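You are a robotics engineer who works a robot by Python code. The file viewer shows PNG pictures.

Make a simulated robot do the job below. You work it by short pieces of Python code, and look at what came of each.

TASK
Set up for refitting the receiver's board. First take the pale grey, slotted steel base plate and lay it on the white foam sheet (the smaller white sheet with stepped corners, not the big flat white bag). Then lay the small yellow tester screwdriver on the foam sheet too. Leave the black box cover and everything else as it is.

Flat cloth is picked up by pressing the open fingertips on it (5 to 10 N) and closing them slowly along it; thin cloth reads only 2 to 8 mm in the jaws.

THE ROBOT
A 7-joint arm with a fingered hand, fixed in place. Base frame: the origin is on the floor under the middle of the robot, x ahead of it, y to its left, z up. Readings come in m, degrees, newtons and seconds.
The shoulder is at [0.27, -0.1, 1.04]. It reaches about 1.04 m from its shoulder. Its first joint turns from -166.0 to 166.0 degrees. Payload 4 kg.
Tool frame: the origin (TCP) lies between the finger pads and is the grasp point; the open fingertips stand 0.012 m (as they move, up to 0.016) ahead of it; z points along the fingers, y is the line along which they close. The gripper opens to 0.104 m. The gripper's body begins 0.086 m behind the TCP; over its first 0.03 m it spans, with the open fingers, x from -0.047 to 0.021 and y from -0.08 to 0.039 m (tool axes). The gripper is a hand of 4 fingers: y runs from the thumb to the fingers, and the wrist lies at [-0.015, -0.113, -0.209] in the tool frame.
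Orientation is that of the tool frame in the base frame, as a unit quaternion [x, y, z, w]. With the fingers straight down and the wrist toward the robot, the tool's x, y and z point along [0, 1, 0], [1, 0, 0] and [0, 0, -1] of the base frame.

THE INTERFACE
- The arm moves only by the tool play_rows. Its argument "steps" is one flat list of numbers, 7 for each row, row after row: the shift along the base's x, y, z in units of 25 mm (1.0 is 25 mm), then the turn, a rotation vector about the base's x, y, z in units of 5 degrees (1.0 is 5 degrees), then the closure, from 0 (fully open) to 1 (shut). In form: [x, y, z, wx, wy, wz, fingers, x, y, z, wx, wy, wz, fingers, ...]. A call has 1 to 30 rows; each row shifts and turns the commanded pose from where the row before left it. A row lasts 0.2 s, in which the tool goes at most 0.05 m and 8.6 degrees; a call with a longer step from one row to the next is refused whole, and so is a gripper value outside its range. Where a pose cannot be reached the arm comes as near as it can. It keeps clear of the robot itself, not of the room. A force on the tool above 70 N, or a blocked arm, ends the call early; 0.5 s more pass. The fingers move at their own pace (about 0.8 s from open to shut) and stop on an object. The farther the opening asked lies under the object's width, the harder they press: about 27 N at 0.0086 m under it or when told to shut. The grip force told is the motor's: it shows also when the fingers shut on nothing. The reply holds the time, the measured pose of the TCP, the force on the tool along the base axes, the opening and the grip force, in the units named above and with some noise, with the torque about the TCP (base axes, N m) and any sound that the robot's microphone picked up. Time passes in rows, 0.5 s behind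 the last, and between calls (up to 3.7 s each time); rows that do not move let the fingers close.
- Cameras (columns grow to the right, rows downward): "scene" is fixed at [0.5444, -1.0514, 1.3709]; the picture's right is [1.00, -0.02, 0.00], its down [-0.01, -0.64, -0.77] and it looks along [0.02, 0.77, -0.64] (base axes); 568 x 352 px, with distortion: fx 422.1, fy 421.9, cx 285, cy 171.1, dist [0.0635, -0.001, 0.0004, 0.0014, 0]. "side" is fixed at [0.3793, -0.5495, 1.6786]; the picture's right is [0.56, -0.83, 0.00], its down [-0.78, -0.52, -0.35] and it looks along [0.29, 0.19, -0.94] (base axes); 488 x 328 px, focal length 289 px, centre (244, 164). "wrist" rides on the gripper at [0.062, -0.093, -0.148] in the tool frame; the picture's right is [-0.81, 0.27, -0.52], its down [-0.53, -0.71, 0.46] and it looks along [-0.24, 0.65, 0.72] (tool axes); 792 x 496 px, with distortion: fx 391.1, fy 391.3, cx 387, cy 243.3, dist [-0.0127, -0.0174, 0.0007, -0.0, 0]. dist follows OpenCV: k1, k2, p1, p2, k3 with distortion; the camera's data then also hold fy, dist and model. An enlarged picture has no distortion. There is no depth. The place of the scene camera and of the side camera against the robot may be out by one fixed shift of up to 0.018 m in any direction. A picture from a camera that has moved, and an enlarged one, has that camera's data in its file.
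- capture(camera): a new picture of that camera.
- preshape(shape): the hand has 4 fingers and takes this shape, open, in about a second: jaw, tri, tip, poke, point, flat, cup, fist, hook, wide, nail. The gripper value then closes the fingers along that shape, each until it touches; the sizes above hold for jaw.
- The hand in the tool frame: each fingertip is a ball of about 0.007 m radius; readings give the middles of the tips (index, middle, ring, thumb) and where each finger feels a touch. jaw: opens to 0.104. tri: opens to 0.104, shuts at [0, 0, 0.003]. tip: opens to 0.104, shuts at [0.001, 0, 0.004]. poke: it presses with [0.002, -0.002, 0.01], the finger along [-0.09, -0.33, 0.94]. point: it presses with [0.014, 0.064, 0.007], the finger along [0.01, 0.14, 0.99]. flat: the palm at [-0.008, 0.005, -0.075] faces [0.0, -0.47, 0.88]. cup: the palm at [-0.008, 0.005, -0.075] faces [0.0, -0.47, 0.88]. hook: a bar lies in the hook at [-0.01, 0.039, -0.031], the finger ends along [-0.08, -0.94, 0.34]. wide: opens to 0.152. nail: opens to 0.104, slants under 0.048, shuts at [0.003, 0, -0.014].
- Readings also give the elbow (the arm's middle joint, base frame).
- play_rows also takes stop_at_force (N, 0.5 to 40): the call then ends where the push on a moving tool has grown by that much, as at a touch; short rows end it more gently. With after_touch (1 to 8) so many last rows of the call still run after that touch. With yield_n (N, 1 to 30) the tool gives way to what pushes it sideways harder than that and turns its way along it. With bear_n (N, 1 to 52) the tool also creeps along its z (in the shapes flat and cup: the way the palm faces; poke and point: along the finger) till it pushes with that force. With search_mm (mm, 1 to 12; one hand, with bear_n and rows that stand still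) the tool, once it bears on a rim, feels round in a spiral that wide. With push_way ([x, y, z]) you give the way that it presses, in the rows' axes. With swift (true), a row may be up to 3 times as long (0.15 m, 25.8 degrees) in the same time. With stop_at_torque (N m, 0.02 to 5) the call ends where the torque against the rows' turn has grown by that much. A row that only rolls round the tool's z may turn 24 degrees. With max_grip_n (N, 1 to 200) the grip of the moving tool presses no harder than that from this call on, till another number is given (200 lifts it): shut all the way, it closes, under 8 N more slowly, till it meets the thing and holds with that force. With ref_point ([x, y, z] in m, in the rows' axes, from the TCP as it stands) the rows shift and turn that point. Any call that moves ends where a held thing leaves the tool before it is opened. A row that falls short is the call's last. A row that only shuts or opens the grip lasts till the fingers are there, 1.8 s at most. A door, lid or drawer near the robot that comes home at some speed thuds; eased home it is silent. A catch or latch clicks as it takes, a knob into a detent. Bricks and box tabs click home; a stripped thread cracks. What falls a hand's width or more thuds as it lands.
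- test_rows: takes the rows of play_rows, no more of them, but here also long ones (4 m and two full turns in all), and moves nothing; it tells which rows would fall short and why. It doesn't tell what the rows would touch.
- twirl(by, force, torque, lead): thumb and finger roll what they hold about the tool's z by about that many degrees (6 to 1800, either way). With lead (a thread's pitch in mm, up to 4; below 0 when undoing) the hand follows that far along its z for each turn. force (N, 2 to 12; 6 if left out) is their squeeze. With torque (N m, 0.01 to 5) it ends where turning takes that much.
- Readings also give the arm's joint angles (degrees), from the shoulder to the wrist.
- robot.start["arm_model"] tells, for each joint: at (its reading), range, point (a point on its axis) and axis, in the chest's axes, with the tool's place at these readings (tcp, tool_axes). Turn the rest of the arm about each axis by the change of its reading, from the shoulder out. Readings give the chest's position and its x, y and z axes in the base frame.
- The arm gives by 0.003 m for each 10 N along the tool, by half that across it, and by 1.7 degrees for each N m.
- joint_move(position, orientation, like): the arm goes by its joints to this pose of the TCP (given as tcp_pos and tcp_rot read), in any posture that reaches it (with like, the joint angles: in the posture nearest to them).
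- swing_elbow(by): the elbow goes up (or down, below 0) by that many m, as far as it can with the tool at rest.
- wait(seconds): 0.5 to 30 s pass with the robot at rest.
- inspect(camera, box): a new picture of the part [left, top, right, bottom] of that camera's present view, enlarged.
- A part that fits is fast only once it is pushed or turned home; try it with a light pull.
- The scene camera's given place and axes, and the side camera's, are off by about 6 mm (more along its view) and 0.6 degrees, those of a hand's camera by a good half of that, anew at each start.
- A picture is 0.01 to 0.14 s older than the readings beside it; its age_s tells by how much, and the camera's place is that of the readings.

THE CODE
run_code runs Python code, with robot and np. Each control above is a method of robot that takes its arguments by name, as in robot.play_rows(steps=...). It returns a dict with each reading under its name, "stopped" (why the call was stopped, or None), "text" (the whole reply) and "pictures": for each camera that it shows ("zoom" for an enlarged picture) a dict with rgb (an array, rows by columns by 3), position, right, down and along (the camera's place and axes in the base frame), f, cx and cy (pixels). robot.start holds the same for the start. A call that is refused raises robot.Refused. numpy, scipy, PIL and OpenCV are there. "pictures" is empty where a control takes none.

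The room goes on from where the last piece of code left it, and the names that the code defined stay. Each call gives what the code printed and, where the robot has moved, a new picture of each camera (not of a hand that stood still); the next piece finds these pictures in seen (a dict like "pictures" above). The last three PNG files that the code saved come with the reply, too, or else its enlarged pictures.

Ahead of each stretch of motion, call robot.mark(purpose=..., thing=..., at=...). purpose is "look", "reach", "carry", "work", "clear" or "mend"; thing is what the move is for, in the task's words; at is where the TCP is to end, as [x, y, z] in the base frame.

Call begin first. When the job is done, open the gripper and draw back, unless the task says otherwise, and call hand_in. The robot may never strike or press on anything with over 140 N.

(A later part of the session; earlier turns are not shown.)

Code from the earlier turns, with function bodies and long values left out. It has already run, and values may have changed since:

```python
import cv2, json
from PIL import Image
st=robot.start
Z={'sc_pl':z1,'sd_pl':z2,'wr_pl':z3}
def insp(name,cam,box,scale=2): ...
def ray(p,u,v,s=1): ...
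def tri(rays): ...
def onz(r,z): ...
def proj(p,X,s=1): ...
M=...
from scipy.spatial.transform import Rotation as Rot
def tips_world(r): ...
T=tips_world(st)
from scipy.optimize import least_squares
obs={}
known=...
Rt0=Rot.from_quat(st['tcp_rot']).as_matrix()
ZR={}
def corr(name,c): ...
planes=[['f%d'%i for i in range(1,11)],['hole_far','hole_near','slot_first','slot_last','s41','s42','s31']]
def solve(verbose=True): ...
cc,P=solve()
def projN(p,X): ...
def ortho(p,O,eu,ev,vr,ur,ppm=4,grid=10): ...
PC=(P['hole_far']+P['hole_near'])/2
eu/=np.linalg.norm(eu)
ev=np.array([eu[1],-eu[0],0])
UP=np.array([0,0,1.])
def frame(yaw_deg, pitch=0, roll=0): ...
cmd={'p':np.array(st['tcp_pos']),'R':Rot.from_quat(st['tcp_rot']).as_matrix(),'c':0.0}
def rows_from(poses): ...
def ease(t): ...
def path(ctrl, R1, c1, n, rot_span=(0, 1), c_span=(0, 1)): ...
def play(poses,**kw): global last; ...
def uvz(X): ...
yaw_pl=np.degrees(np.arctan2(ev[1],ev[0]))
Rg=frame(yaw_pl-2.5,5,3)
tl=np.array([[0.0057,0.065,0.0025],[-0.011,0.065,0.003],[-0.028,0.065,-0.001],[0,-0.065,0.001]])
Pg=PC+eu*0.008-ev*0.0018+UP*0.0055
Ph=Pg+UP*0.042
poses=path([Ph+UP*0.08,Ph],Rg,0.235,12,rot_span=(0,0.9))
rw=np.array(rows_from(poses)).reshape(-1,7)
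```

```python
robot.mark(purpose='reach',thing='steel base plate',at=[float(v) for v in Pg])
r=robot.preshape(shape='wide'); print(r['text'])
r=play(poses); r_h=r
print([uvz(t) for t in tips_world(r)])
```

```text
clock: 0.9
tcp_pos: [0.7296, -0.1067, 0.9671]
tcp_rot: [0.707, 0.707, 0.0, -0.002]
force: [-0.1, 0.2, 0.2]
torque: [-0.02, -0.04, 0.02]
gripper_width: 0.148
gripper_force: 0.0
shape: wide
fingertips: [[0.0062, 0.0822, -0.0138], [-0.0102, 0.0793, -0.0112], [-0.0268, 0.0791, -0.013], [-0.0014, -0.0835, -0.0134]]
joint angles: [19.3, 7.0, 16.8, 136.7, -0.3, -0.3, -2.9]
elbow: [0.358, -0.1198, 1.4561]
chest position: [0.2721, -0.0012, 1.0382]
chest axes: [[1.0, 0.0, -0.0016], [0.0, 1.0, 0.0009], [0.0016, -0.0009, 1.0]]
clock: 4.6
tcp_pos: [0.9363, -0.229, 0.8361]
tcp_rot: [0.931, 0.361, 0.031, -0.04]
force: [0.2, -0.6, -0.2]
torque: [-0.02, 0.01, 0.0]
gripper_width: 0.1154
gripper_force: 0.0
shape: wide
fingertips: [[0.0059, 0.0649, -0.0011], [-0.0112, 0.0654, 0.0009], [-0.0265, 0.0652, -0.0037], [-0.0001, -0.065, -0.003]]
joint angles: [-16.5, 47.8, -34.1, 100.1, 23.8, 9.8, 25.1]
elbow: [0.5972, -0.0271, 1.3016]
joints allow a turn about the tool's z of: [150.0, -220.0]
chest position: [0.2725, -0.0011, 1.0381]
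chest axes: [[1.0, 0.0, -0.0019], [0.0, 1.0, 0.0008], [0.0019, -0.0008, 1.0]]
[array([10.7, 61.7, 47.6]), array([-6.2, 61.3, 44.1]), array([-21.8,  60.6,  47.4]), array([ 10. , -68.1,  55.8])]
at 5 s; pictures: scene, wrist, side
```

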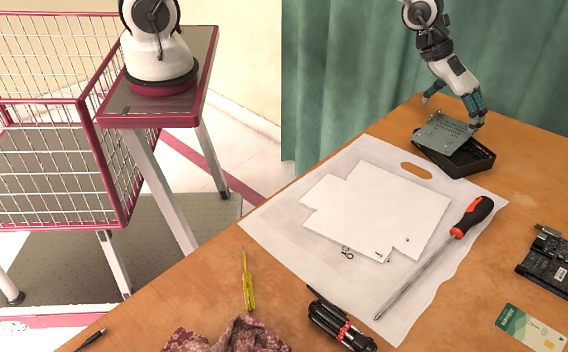

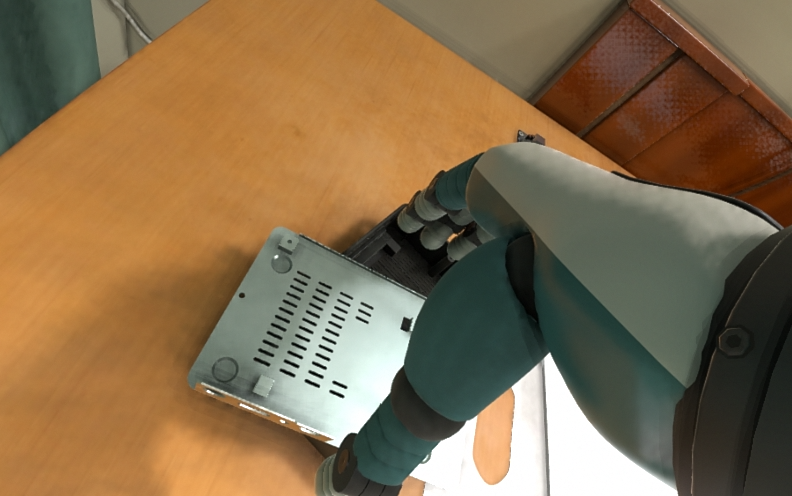

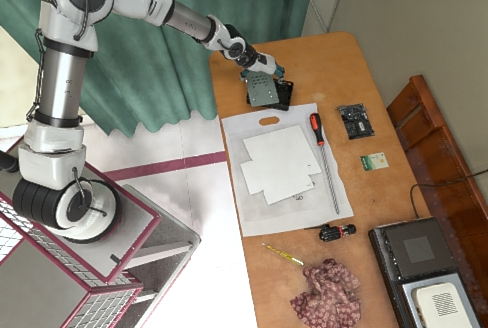

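```python
insp('sc_h2','scene',[405,85,499,143]); insp('sd_h2','side',[226,50,307,104]); insp('wr_h2','wrist',[170,190,570,440],1)
ZR['wr_h2']=Rot.from_quat(r_h['tcp_rot']).as_matrix()
T2=tips_world(r_h)
for n,s in (('sc_h2',2),('sd_h2',2),('wr_h2',1)):
    print(n,[proj(corr(n,cc),t,s).round(0) for t in T2])
for k in ['hole_far','tabhole_far','dimple_FL','dimple_FR','slot_first','slot_last','s41','s42','s31','flange_bot_near','flange_top_near','flange_top_far']:
    print(k,proj(corr('wr_h2',cc),P[k]).round(1))
```

```text
sc_h2 [array([886., 475.]), array([838., 527.]), array([800., 547.]), array([257., 186.])]
sd_h2 [array([631., 288.]), array([641., 343.]), array([653., 380.]), array([192., 343.])]
wr_h2 [array([476.,  70.]), array([519., 104.]), array([569., 125.]), array([334., 583.])]
hole_far [149.1 218.3]
tabhole_far [241.7 111.8]
dimple_FL [115.2 364.6]
dimple_FR [226.7 156.4]
slot_first [187.6 347.9]
slot_last [271.1 176.4]
s41 [331.8 410.7]
s42 [339. 392.]
s31 [284.7 390.5]
flange_bot_near [309.2 503.1]
flange_top_near [325.3 502.5]
flange_top_far [ 67.6 391.5]
at 5 s; pictures: sc_h2.png, sd_h2.png, wr_h2.png
```

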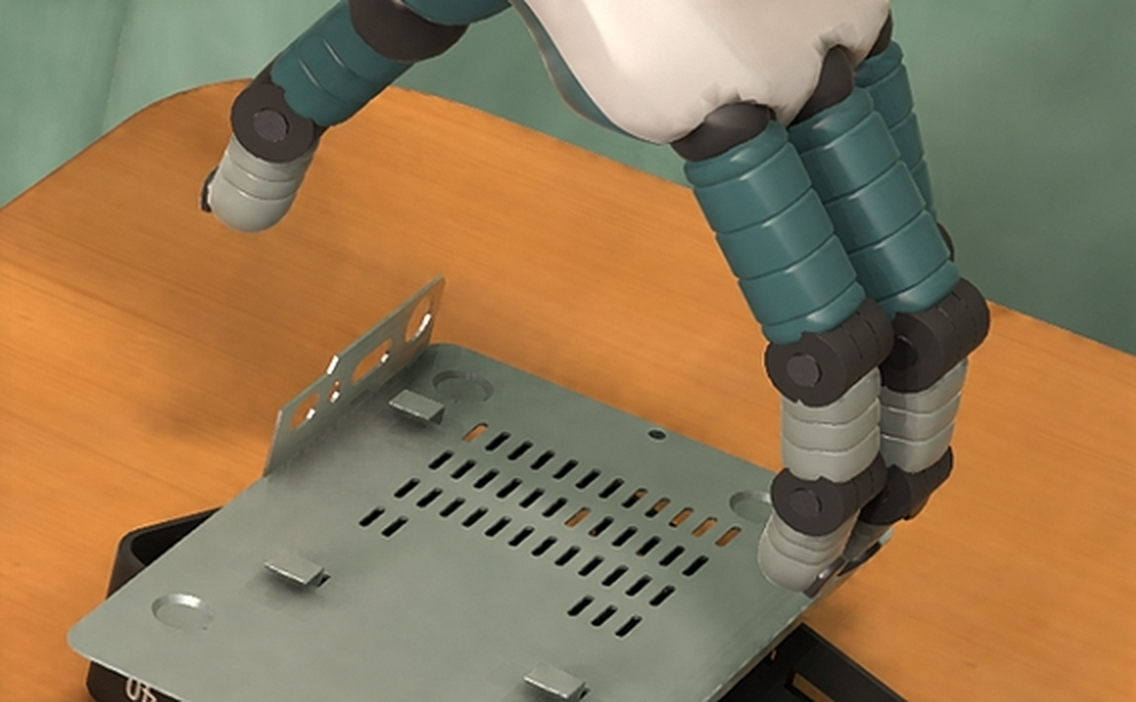

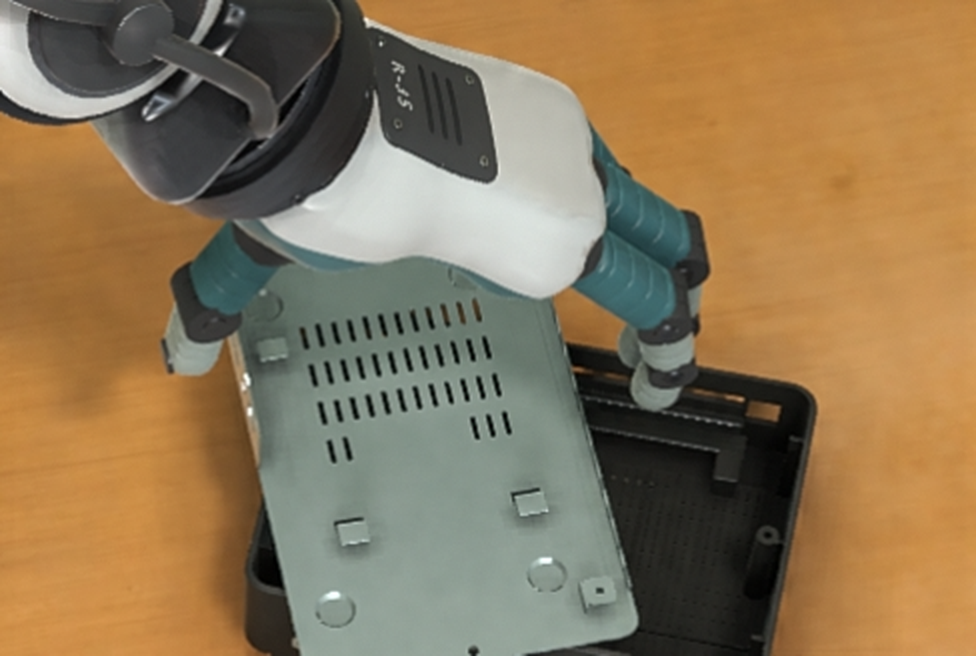

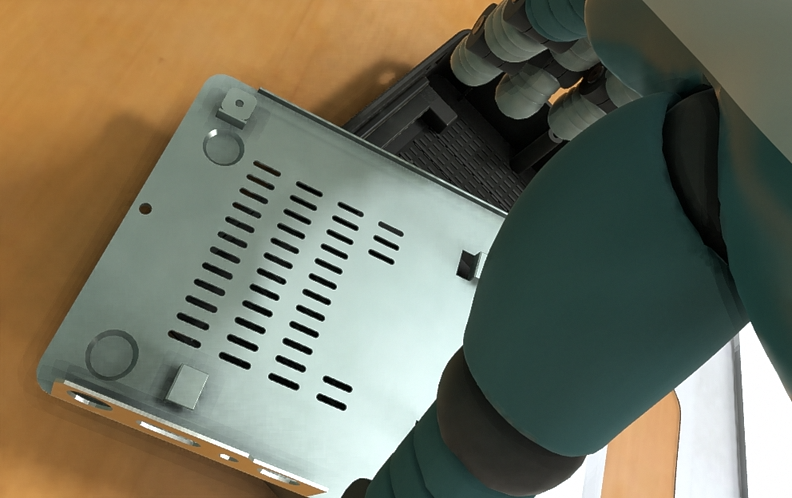

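```python
for k,(u,v) in {'hole_far':(145.5,208.5),'tabhole_far':(239,103),'dimple_FL':(112,354),'dimple_FR':(223.5,147),'slot_first':(184.5,339),'slot_last':(267,168.5),'s41':(332,402),'s42':(338,384),'s31':(284,382),'flange_top_far':(65,382)}.items():
    obs[k].append(('wr_h2',u,v,1,1.5))
known+=[(T2[3],'sc_h2',249,196,2,4),(T2[2],'sc_h2',793,555,2,4),(T2[3],'sd_h2',192,349,2,4),(T2[2],'sd_h2',655,386,2,4),(T2[1],'sd_h2',643,347,2,5),(T2[0],'wr_h2',475,64,1,3),(T2[1],'wr_h2',519,97,1,3),(T2[2],'wr_h2',571,118,1,4)]
cc,P=solve()
PC0=PC.copy()
PC=(P['hole_far']+P['hole_near'])/2; eu=P['hole_far']-P['hole_near']; eu[2]=0; print(np.linalg.norm(eu)); eu/=np.linalg.norm(eu); ev=np.array([eu[1],-eu[0],0])
print(PC,PC-PC0,eu,[uvz(t) for t in T2])
Image.fromarray(ortho(corr('wr_h2',cc),PC,eu,ev,(-70,110),(-50,90),5)).save('o1.png')
Image.fromarray(ortho(corr('sd_pl2',cc),PC,eu,ev,(-70,110),(-50,90),5)).save('o2.png')
```

```text
cost 16.794892127758537 n 240
[-0.09 -0.28 -0.86 -0.69 -0.18  0.07  0.05  0.64  0.3   0.69 -0.63  0.7
 -0.23  0.1   1.15 -2.98 -0.25 -1.54 -0.08  0.64 -1.06]
hole_far [ 0.9848 -0.1859  0.7879] [0.7 0.6 0.7]
hole_near [ 0.884 -0.287  0.788] [0.6 0.8 0.8]
tabhole_far [ 1.0074 -0.2201  0.7923] [0.6 0.6 0.8]
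tabhole_near [ 0.9198 -0.308   0.7925] [0.7 1.  1. ]
dimple_FL [ 0.9513 -0.1673  0.7878] [0.6 0.6 0.8]
dimple_FR [ 0.9965 -0.2123  0.788 ] [0.6 0.6 0.8]
dimple_NL [ 0.8732 -0.2455  0.7879] [0.7 1.  1. ]
dimple_NR [ 0.9184 -0.2906  0.7881] [0.7 0.9 1. ]
slot_first [ 0.9485 -0.1843  0.7879] [0.6 0.6 0.7]
slot_last [ 0.9869 -0.2225  0.7878] [0.6 0.6 0.7]
flange_top_far [ 0.9465 -0.1542  0.8059] [0.6 0.6 0.8]
flange_bot_near [ 0.9016 -0.1994  0.7879] [0.7 0.9 0.9]
lip_near [ 0.9278 -0.3137  0.7899] [0.8 1.  1. ]
te_tip [ 0.4786 -0.5403  0.7573] [1.3 1.8 1.8]
te_sleeve [ 0.4806 -0.5544  0.7593] [1.4 1.8 1.8]
te_end [ 0.4981 -0.6736  0.7577] [1.6 2.  2. ]
f1 [ 0.7357 -0.291   0.7549] [0.7 1.  1.1]
f2 [ 0.8975 -0.424   0.7551] [0.8 0.9 1.1]
f3 [ 0.7866 -0.5783  0.755 ] [1.3 1.3 1.2]
f4 [ 0.7518 -0.544   0.7551] [1.2 1.3 1.2]
f5 [ 0.7255 -0.5825  0.7549] [1.3 1.4 1.2]
f6 [ 0.5912 -0.4898  0.755 ] [1.2 1.5 1.2]
f7 [ 0.6245 -0.4496  0.755 ] [1.1 1.4 1.2]
f8 [ 0.5866 -0.4228  0.755 ] [1.1 1.5 1.2]
f9 [ 0.6547 -0.3374  0.755 ] [1.1 1.4 1.2]
f10 [ 0.691  -0.3635  0.7549] [1.  1.4 1.2]
screw1 [ 0.7817 -0.5319  0.7569] [1.3 1.5 2. ]
screw2 [ 0.7226 -0.565   0.7566] [1.4 1.6 2. ]
nut [ 0.6714 -0.5645  0.7526] [1.3 1.7 2.1]
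s41 [ 0.9189 -0.214   0.7878] [0.5 0.5 0.7]
s42 [ 0.9224 -0.2175  0.7881] [0.5 0.5 0.7]
s31 [ 0.9287 -0.2039  0.788 ] [0.5 0.5 0.7]
flange_top_near [ 0.9012 -0.1984  0.8029] [0.7 0.9 0.9]
sc_h [-2.6 -1.6]
sc_h [-3.5  3.6]
sc_h [1.4 4.2]
sd_h [ 1.7 -4.4]
sd_h [-0.9  3.7]
sd_h [2.3 0.9]
sd_h [ 1.4 -0.1]
wr_pl [-0.6 -6. ]
wr_pl [-4.9 -6.8]
wr_fo [  1.4 -15.4]
sc_h2 [ 3.  -4.8]
sc_h2 [ 0.6 -0.6]
sd_h2 [-0.4 -1.9]
sd_h2 [-3.4  0.5]
sd_h2 [-2.6  1.9]
wr_h2 [0.8 1.6]
wr_h2 [-0.5  2.9]
wr_h2 [-2.7  3.2]
0.1427366769966952
[ 0.9344 -0.2365  0.7879] [0.0011 0.0004 0.0012] [0.706  0.7082 0.    ] [array([ 9.5, 61.2, 46.4]), array([-7.4, 60.7, 42.9]), array([-23. ,  60. ,  46.2]), array([  9.2, -68.6,  54.5])]
at 5 s; pictures: o1.png, o2.png
```

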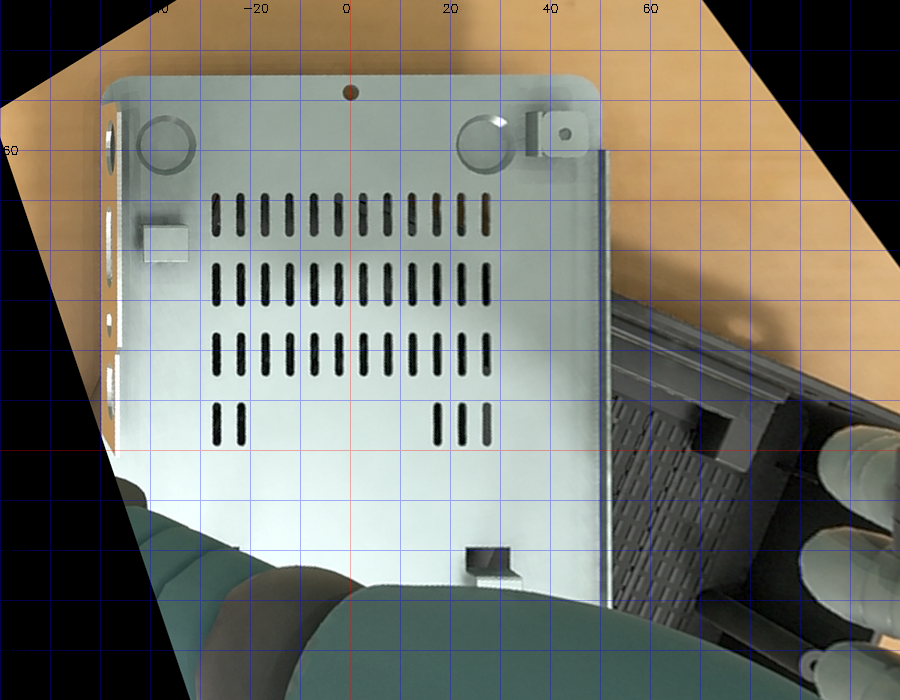

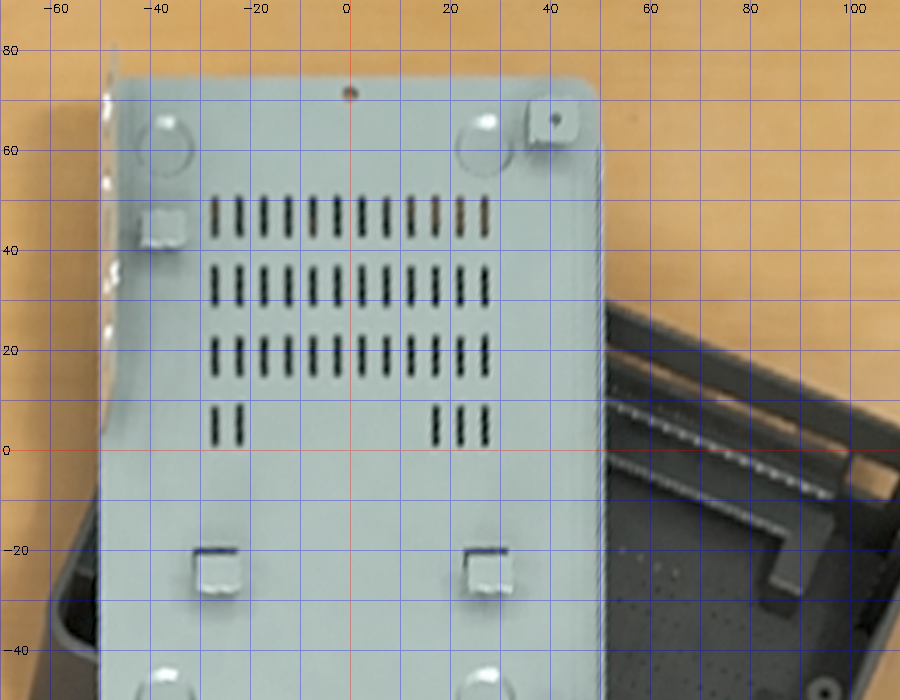

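```python
Pg2=cmd['p']+eu*0.0012+ev*0.0013-UP*0.0415
r=play(path([Pg2],Rg,0.235,6),stop_at_force=4); r_g=r
print(r['stopped'],[uvz(t) for t in tips_world(r)])
insp('sc_g','scene',[405,100,499,158]); insp('sd_g','side',[226,56,307,110]); insp('wr_g','wrist',[200,170,600,420],1)
```

```text
clock: 6.8
tcp_pos: [0.9366, -0.2287, 0.7961]
tcp_rot: [0.931, 0.361, 0.031, -0.041]
force: [-0.4, -0.5, -0.5]
torque: [-0.01, 0.0, -0.02]
gripper_width: 0.1154
gripper_force: 0.1
shape: wide
fingertips: [[0.0059, 0.0649, -0.0011], [-0.0112, 0.0654, 0.0009], [-0.0265, 0.0652, -0.0037], [-0.0001, -0.065, -0.003]]
joint angles: [-14.5, 51.4, -31.1, 99.7, 24.6, 6.0, 25.2]
elbow: [0.6193, -0.0293, 1.2791]
joints allow a turn about the tool's z of: [150.0, -220.0]
chest position: [0.2725, -0.0011, 1.0381]
chest axes: [[1.0, 0.0, -0.002], [0.0, 1.0, 0.0008], [0.002, -0.0008, 1.0]]
None [array([ 9.9, 61.2,  6.3]), array([-6.9, 60.7,  2.8]), array([-22.6,  60. ,   6. ]), array([  9.6, -68.6,  14.7])]
at 7 s; pictures: scene, wrist, side, sc_g.png, sd_g.png, wr_g.png
```

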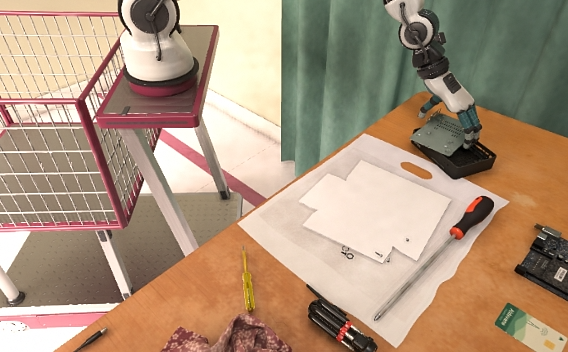

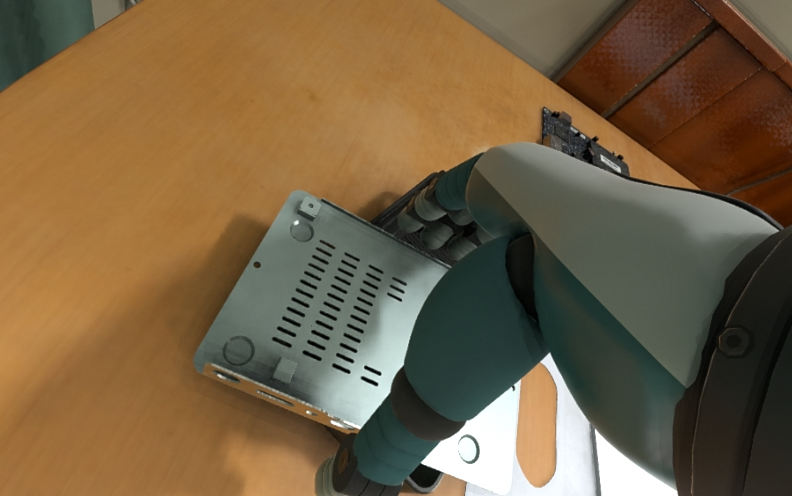

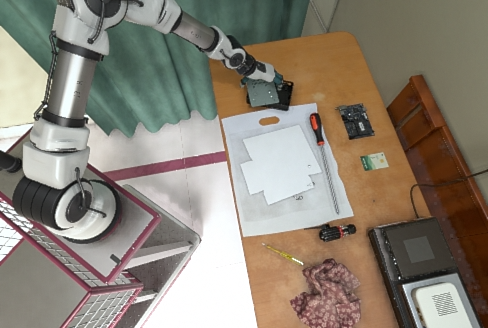

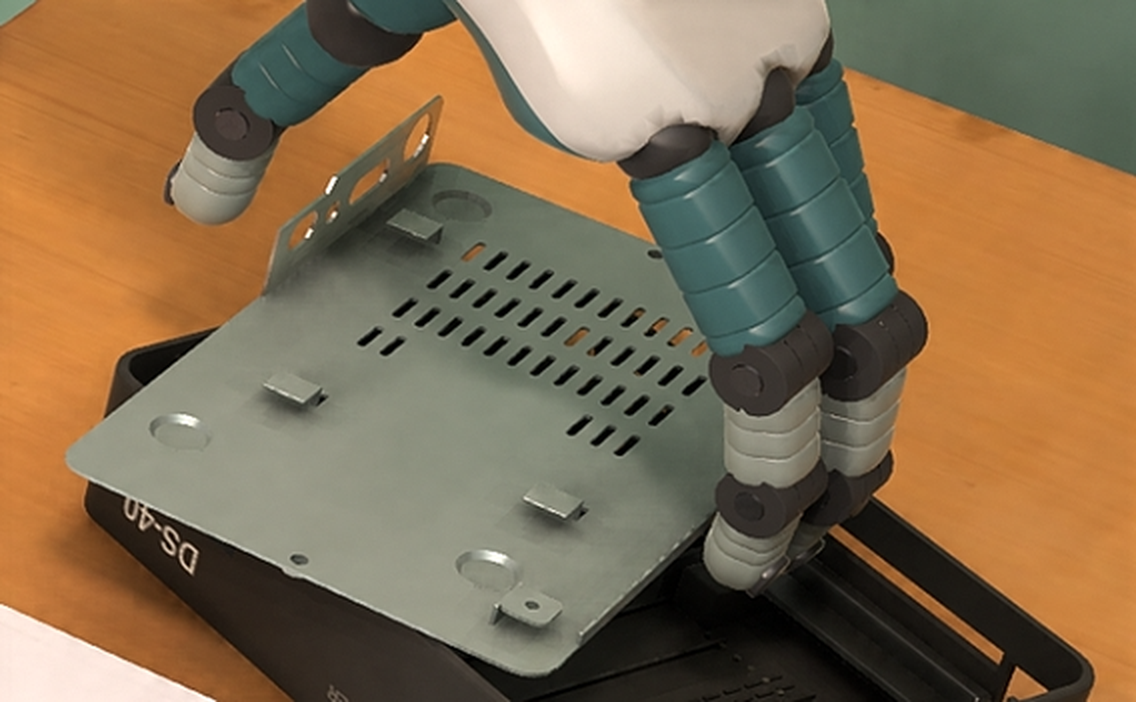

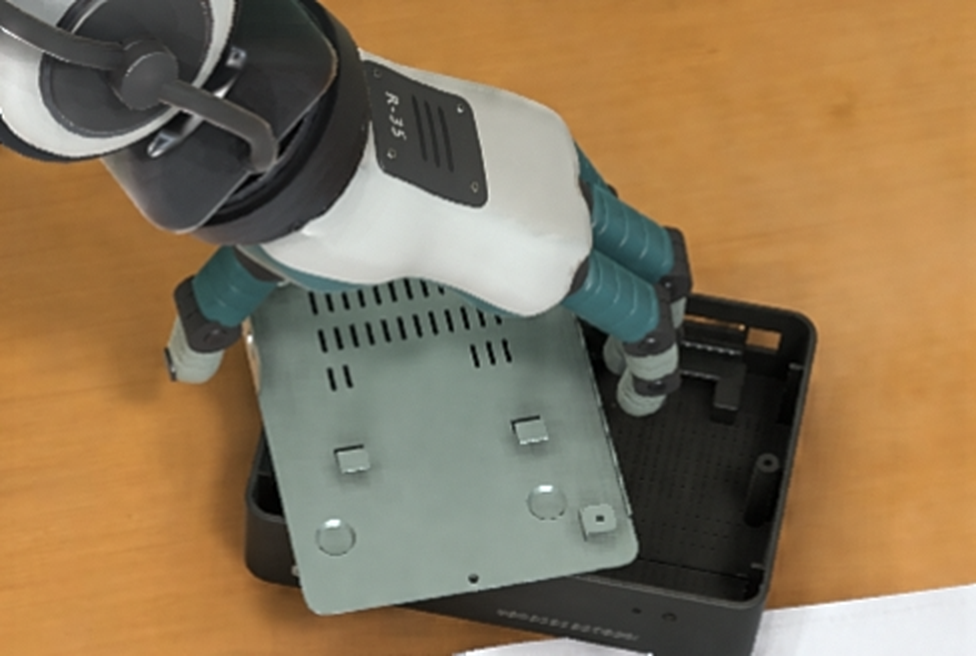

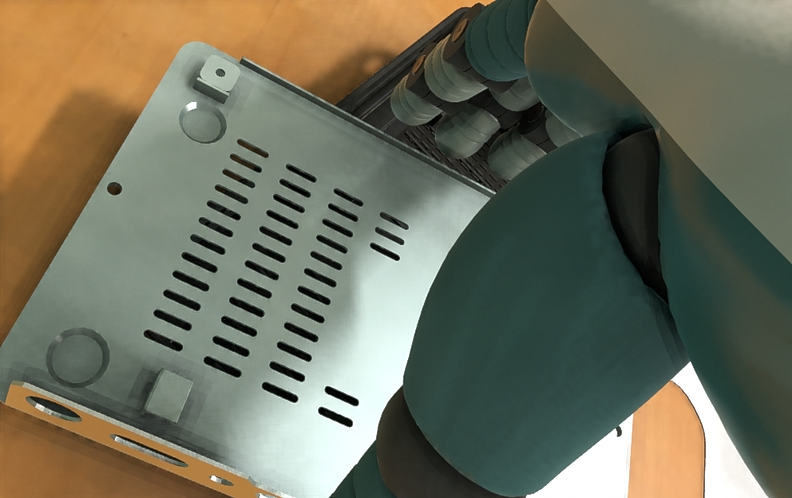

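```python
p1=cmd['p']+ev*0.002+eu*0.0005-UP*0.004
poses=[(cmd['p']*0.4+p1*0.6,Rg,0.235),(p1,Rg,0.235),(p1,Rg,0.27),(p1,Rg,0.305),(p1,Rg,0.34),(p1,Rg,0.38),(p1,Rg,0.43)]
r=play(poses,max_grip_n=14); r_c=r
print(r['stopped'],[uvz(t) for t in tips_world(r)], cmd['p'])
insp('sc_g','scene',[405,100,499,158]); insp('sd_g','side',[226,56,307,110]); insp('wr_g','wrist',[180,170,660,496],1)
```

```text
clock: 9.5
tcp_pos: [0.9403, -0.2307, 0.7919]
tcp_rot: [0.931, 0.362, 0.033, -0.039]
force: [-0.2, 0.3, 4.3]
mean force: [-0.22, 0.32, 1.95]
torque: [-0.11, -0.17, 0.02]
gripper_width: 0.096
gripper_force: 13.5
shape: wide
fingertips: [[0.0062, 0.0577, 0.0037], [-0.0105, 0.0585, 0.0037], [-0.0279, 0.0604, -0.0002], [0.0007, -0.0536, 0.0029]]
touch: [[0.0062, 0.0529, 0.0018], [-0.011, 0.0538, 0.0043], [-0.0274, 0.0534, 0.0005], [0.0007, -0.0469, -0.0073]]
joint angles: [-14.2, 51.9, -30.9, 99.2, 24.7, 5.6, 25.2]
elbow: [0.6182, -0.0312, 1.2753]
joints allow a turn about the tool's z of: [150.0, -220.0]
chest position: [0.2724, -0.001, 1.0381]
chest axes: [[1.0, 0.0, -0.0018], [0.0, 1.0, 0.0007], [0.0018, -0.0007, 1.0]]
None [array([12.3, 57.8, -2. ]), array([-4.4, 57.8, -3.5]), array([-22.1,  59.1,  -1.3]), array([ 11.5, -53.5,   3.8])] [ 0.9412 -0.231   0.7887]
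at 10 s; pictures: scene, wrist, side, sc_g.png, sd_g.png, wr_g.png
```

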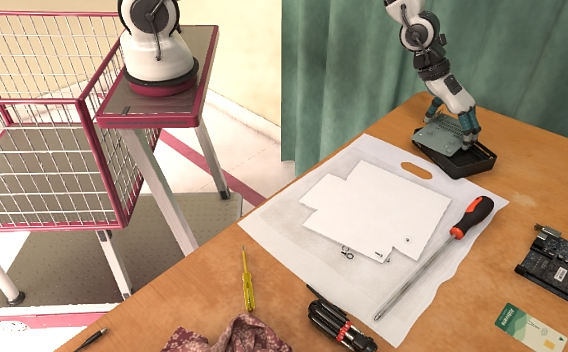

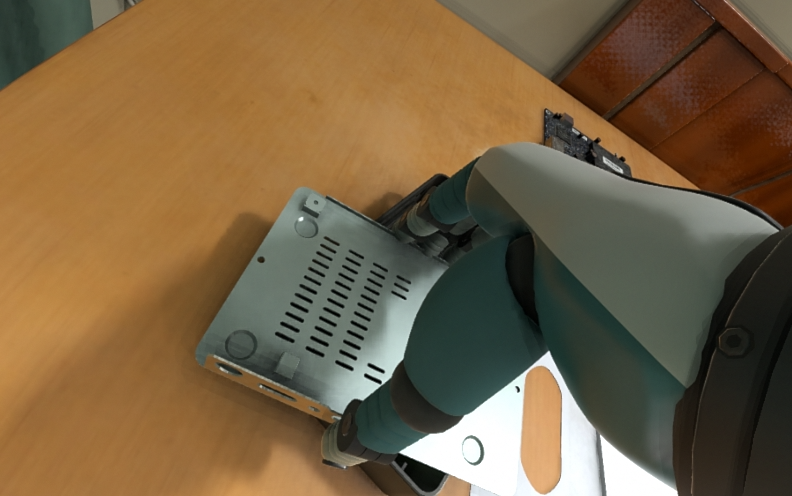

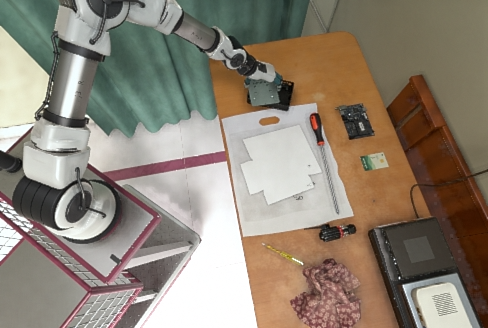

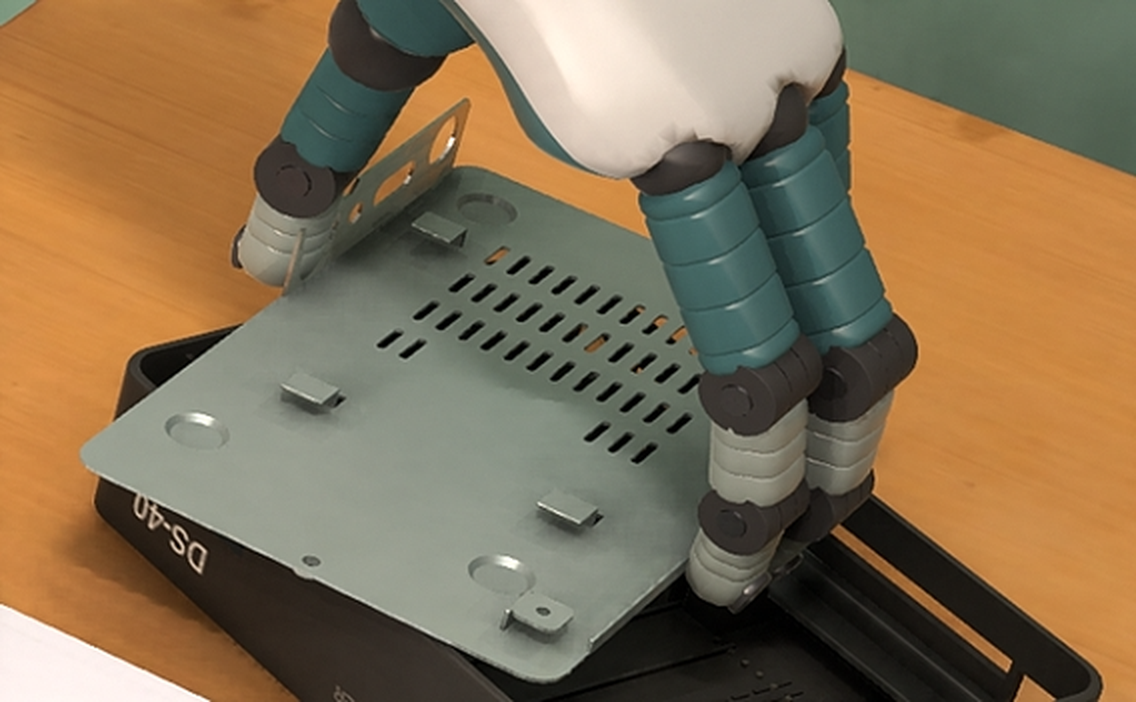

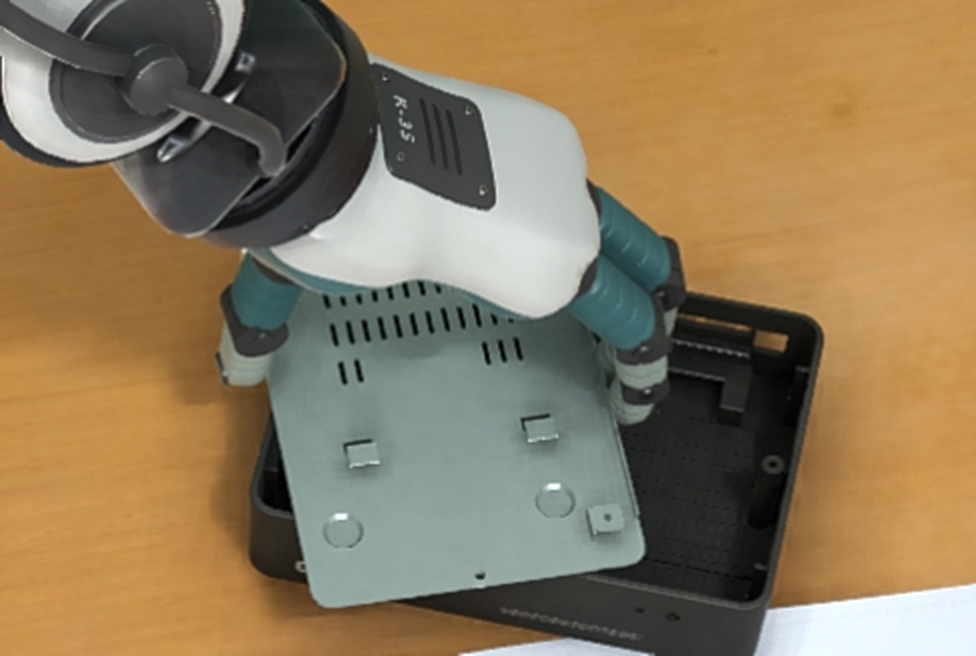

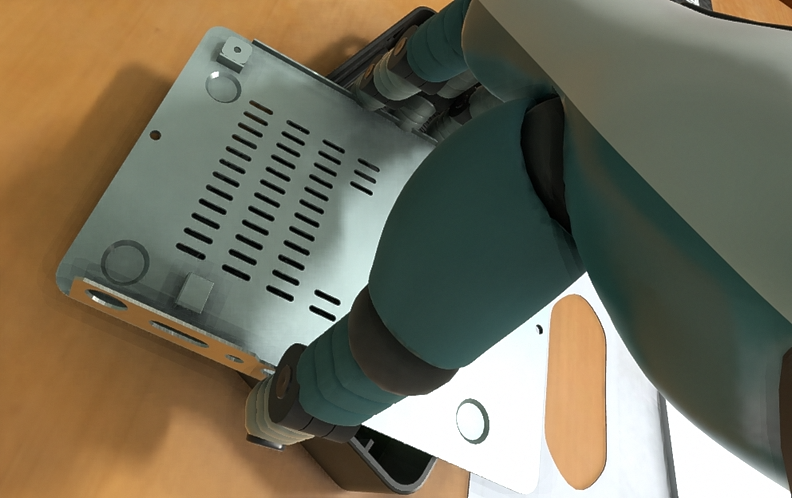

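```python
fa=np.array([np.cos(np.radians(-37.7)),np.sin(np.radians(-37.7)),0]); fb=np.array([-fa[1],fa[0],0]); FO=P['f1'].copy()
def abz(X): d=np.array(X)-FO; return np.round(np.array([d@fa,d@fb,d[2]])*1000,1)
for k in ['f%d'%i for i in range(1,11)]+['screw1','screw2']: print(k,abz(P[k]))
goal=FO+fa*0.112-fb*0.092
robot.mark(purpose='carry',thing='steel base plate',at=[float(v) for v in goal+fb*0.01+UP*0.01])
r=play(path([cmd['p']+UP*0.032],Rg,0.43,6)); r_l=r
print(r['stopped'],[uvz(t) for t in tips_world(r)], cmd['p'])
insp('sc_l','scene',[405,90,499,148]); insp('sd_l','side',[226,56,307,110]); insp('wr_l','wrist',[180,170,660,496],1)
```

```text
f1 [0. 0. 0.]
f2 [209.4  -6.2   0.2]
f3 [ 216.  -196.2    0. ]
f4 [ 167.5 -190.3    0.1]
f5 [ 170.1 -236.9   -0. ]
f6 [   7.3 -245.7    0.1]
f7 [   9.  -193.5    0.1]
f8 [ -37.3 -195.4    0. ]
f9 [-35.7 -86.3   0.1]
f10 [  9.  -84.7  -0. ]
screw1 [ 183.7 -162.4    2. ]
screw2 [ 157.2 -224.8    1.7]
clock: 11.2
tcp_pos: [0.9407, -0.2301, 0.8237]
tcp_rot: [0.931, 0.361, 0.031, -0.041]
force: [0.6, 0.1, -1.2]
torque: [0.03, 0.0, 0.01]
gripper_width: 0.0909
gripper_force: 13.9
shape: wide
fingertips: [[0.0054, 0.0437, 0.0056], [-0.0115, 0.0604, 0.0042], [-0.0276, 0.0547, 0.0012], [0.0009, -0.0415, 0.0036]]
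touch: [[0.0053, 0.0443, 0.0134], [-0.0111, 0.0628, 0.0112], -, [0.0009, -0.038, 0.0051]]
joint angles: [-15.6, 49.2, -33.1, 99.4, 24.0, 8.9, 25.2]
elbow: [0.607, -0.0292, 1.2932]
joints allow a turn about the tool's z of: [150.0, -220.0]
chest position: [0.2726, -0.0011, 1.0381]
chest axes: [[1.0, 0.0, -0.002], [0.0, 1.0, 0.0008], [0.002, -0.0008, 1.0]]
None [array([12.9, 43.5, 28.3]), array([-4.8, 59.4, 27.3]), array([-20.8,  53.1,  29.2]), array([ 12. , -41.6,  34.5])] [ 0.9412 -0.231   0.8207]
at 11 s; pictures: scene, wrist, side, sc_l.png, sd_l.png, wr_l.png
```

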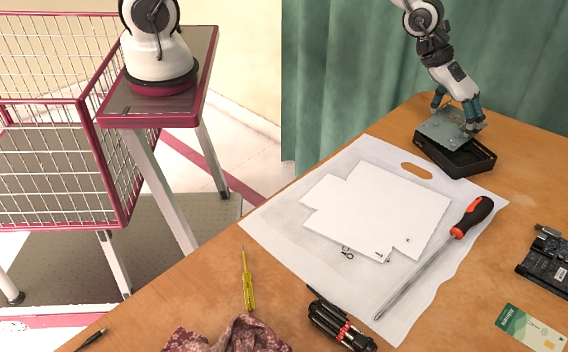

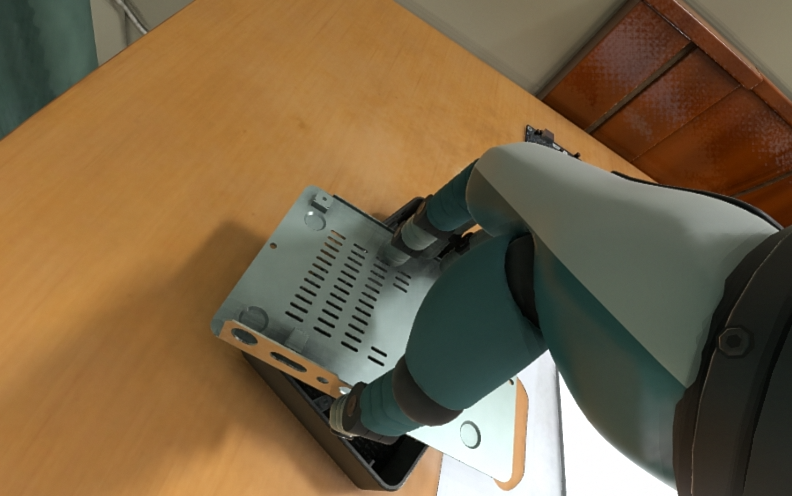

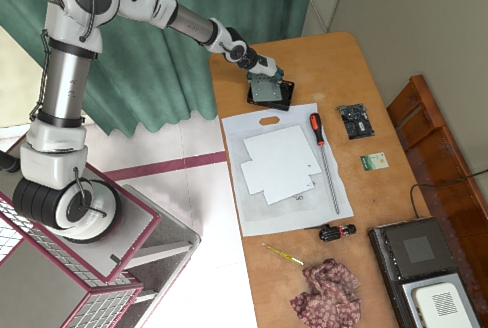

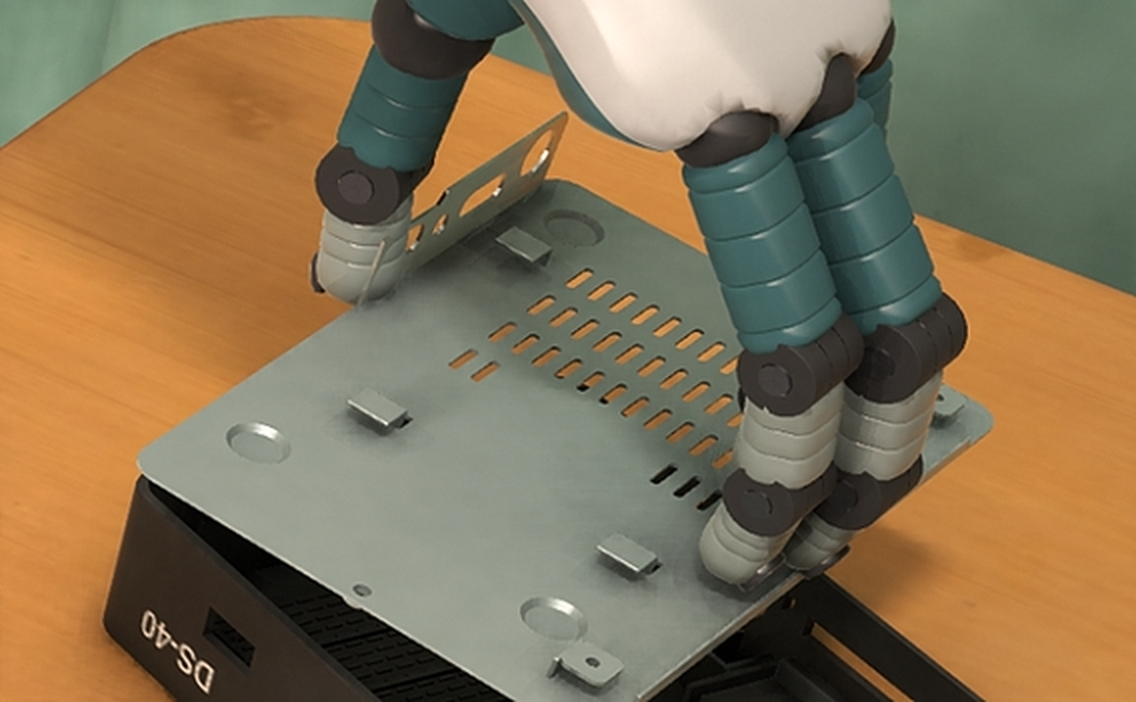

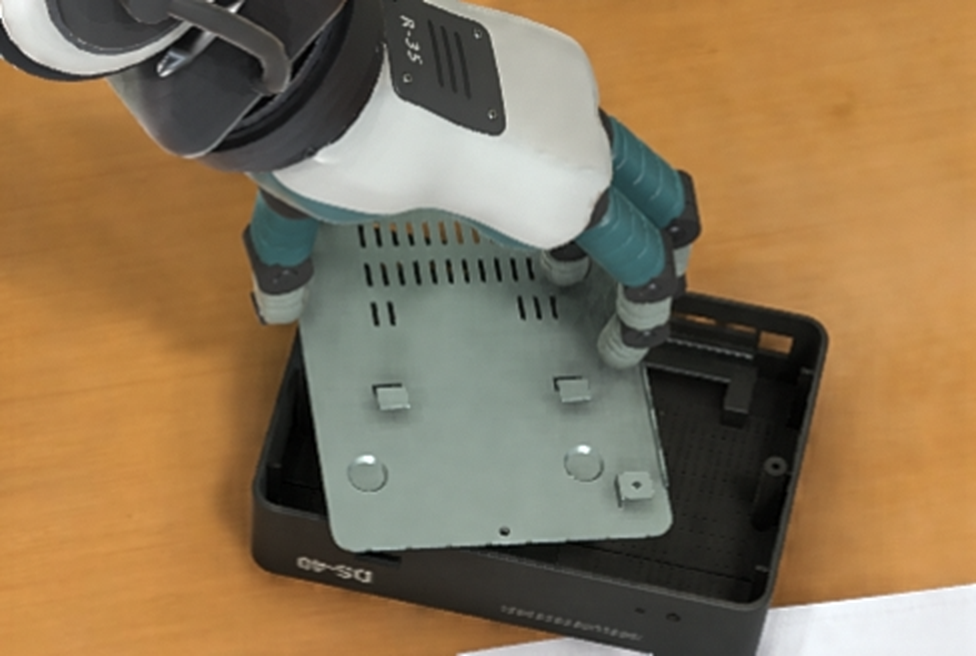

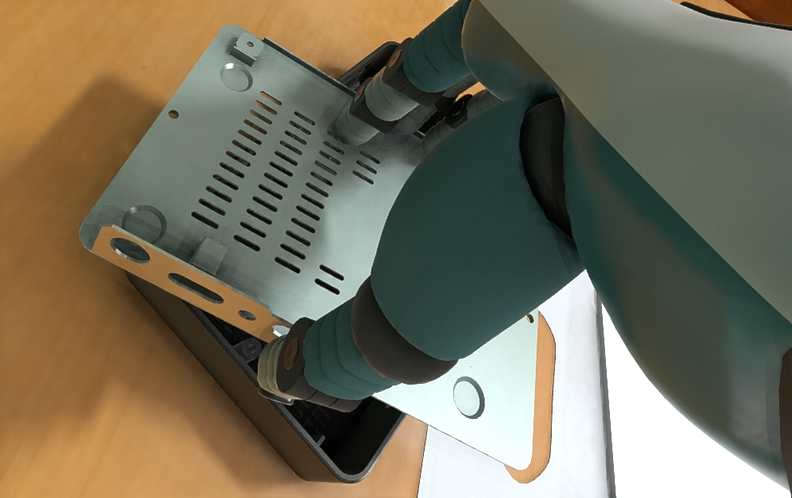

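```python
r=robot.wait(seconds=0.5); print(r['text']); r_w=r
insp('sc_l2','scene',[405,97,499,155]); insp('sd_l2','side',[226,56,307,110]); insp('wr_l2','wrist',[350,180,490,290],1)
Mdl={k:np.array([(P[k]-PC)@ev,(P[k]-PC)@eu,(P[k]-PC)[2]]) for k in P if P[k][2]>0.78}
def fitplate(ob,c0):
    def res(x):
        R=Rot.from_rotvec(x[3:]).as_matrix()@np.c_[ev,eu,UP]
        return np.concatenate([proj(corr(n,cc),x[:3]+R@Mdl[k],s)-[u,v] for n,s,k,u,v in ob])
    s=least_squares(res,np.r_[c0,0,0,0]); R=Rot.from_rotvec(s.x[3:]).as_matrix()@np.c_[ev,eu,UP]
    print('rms',np.sqrt(np.mean(s.fun**2))); return s.x[:3],R
ZR['wr_l']=Rot.from_quat(r_l['tcp_rot']).as_matrix()
ob=[('sc_l',2,'hole_near',362,591),('sc_l',2,'tabhole_near',593,662),('sc_l',2,'dimple_NL',258,443),('sc_l',2,'dimple_NR',553,619),('sc_l',2,'dimple_FL',574,228),('sc_l',2,'slot_first',580,278),('sc_l',2,'s41',463,359),
('sd_l',2,'hole_near',504,531),('sd_l',2,'tabhole_near',636,485),('sd_l',2,'dimple_NL',367,473),('sd_l',2,'dimple_NR',583,463),('sd_l',2,'s41',375,314),
('wr_l',1,'hole_far',173.5,114),('wr_l',1,'tabhole_far',249,43),('wr_l',1,'dimple_FR',236,77),('wr_l',1,'slot_first',205,220),('wr_l',1,'s41',327,287),('wr_l',1,'dimple_NL',469,398)]
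Cp,Rp=fitplate(ob,PC+UP*0.03); print(uvz(Cp),Rp)
Rt=ZR['wr_l']; pt=np.array(r_l['tcp_pos'])
for v,u in ((-50,-75),(50,-75),(50,75),(-50,75)): print(v,u,uvz(Cp+Rp@np.array([v,u,0])/1000))
print('tips in plate frame (v,u,z)',[(Rp.T@(t-Cp)*1000).round(1) for t in tips_world(r_l)])
for t in ([0.0053, 0.0443, 0.0134], [-0.0111, 0.0628, 0.0112],[0.0009, -0.038, 0.0051]): print((Rp.T@(pt+Rt@np.array(t)-Cp)*1000).round(1))
```

```text
clock: 11.7
tcp_pos: [0.9394, -0.2297, 0.822]
tcp_rot: [0.931, 0.361, 0.031, -0.041]
force: [0.1, 0.0, -0.8]
mean force: [0.04, -0.1, -0.99]
torque: [0.03, -0.03, -0.01]
gripper_width: 0.0909
gripper_force: 13.9
shape: wide
fingertips: [[0.0054, 0.0437, 0.0056], [-0.0115, 0.0604, 0.0042], [-0.0276, 0.0547, 0.0012], [0.0009, -0.0415, 0.0036]]
touch: [[0.0049, 0.0436, 0.0134], [-0.0114, 0.0637, 0.0102], -, [0.0011, -0.037, 0.0061]]
joint angles: [-15.6, 49.2, -33.1, 99.4, 24.0, 8.8, 25.2]
elbow: [0.607, -0.0292, 1.2932]
chest position: [0.2726, -0.0011, 1.0381]
chest axes: [[1.0, 0.0, -0.002], [0.0, 1.0, 0.0008], [0.002, -0.0008, 1.0]]
rms 1.4661576227395219
[-1.9 11.7 25.3] [[ 0.6594  0.7488  0.067 ]
 [-0.7439  0.6628 -0.0856]
 [-0.1085  0.0066  0.9941]]
-50 -75 [-73.7 -42.6  30.2]
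50 -75 [-79.9  56.6  19.4]
50 75 [69.8 66.  20.4]
-50 75 [ 76.  -33.3  31.2]
tips in plate frame (v,u,z) [array([30.4, 16.8,  6.2]), array([47.4,  0.1,  7.2]), array([ 41.9, -16.2,   8.6]), array([-54.7,  10.7,   3.2])]
[31.4 17.3 -1.5]
[50.1  1.1  0.4]
[-51.1  10.9   1.9]
at 12 s; pictures: scene, wrist, side, sc_l2.png, sd_l2.png, wr_l2.png
```

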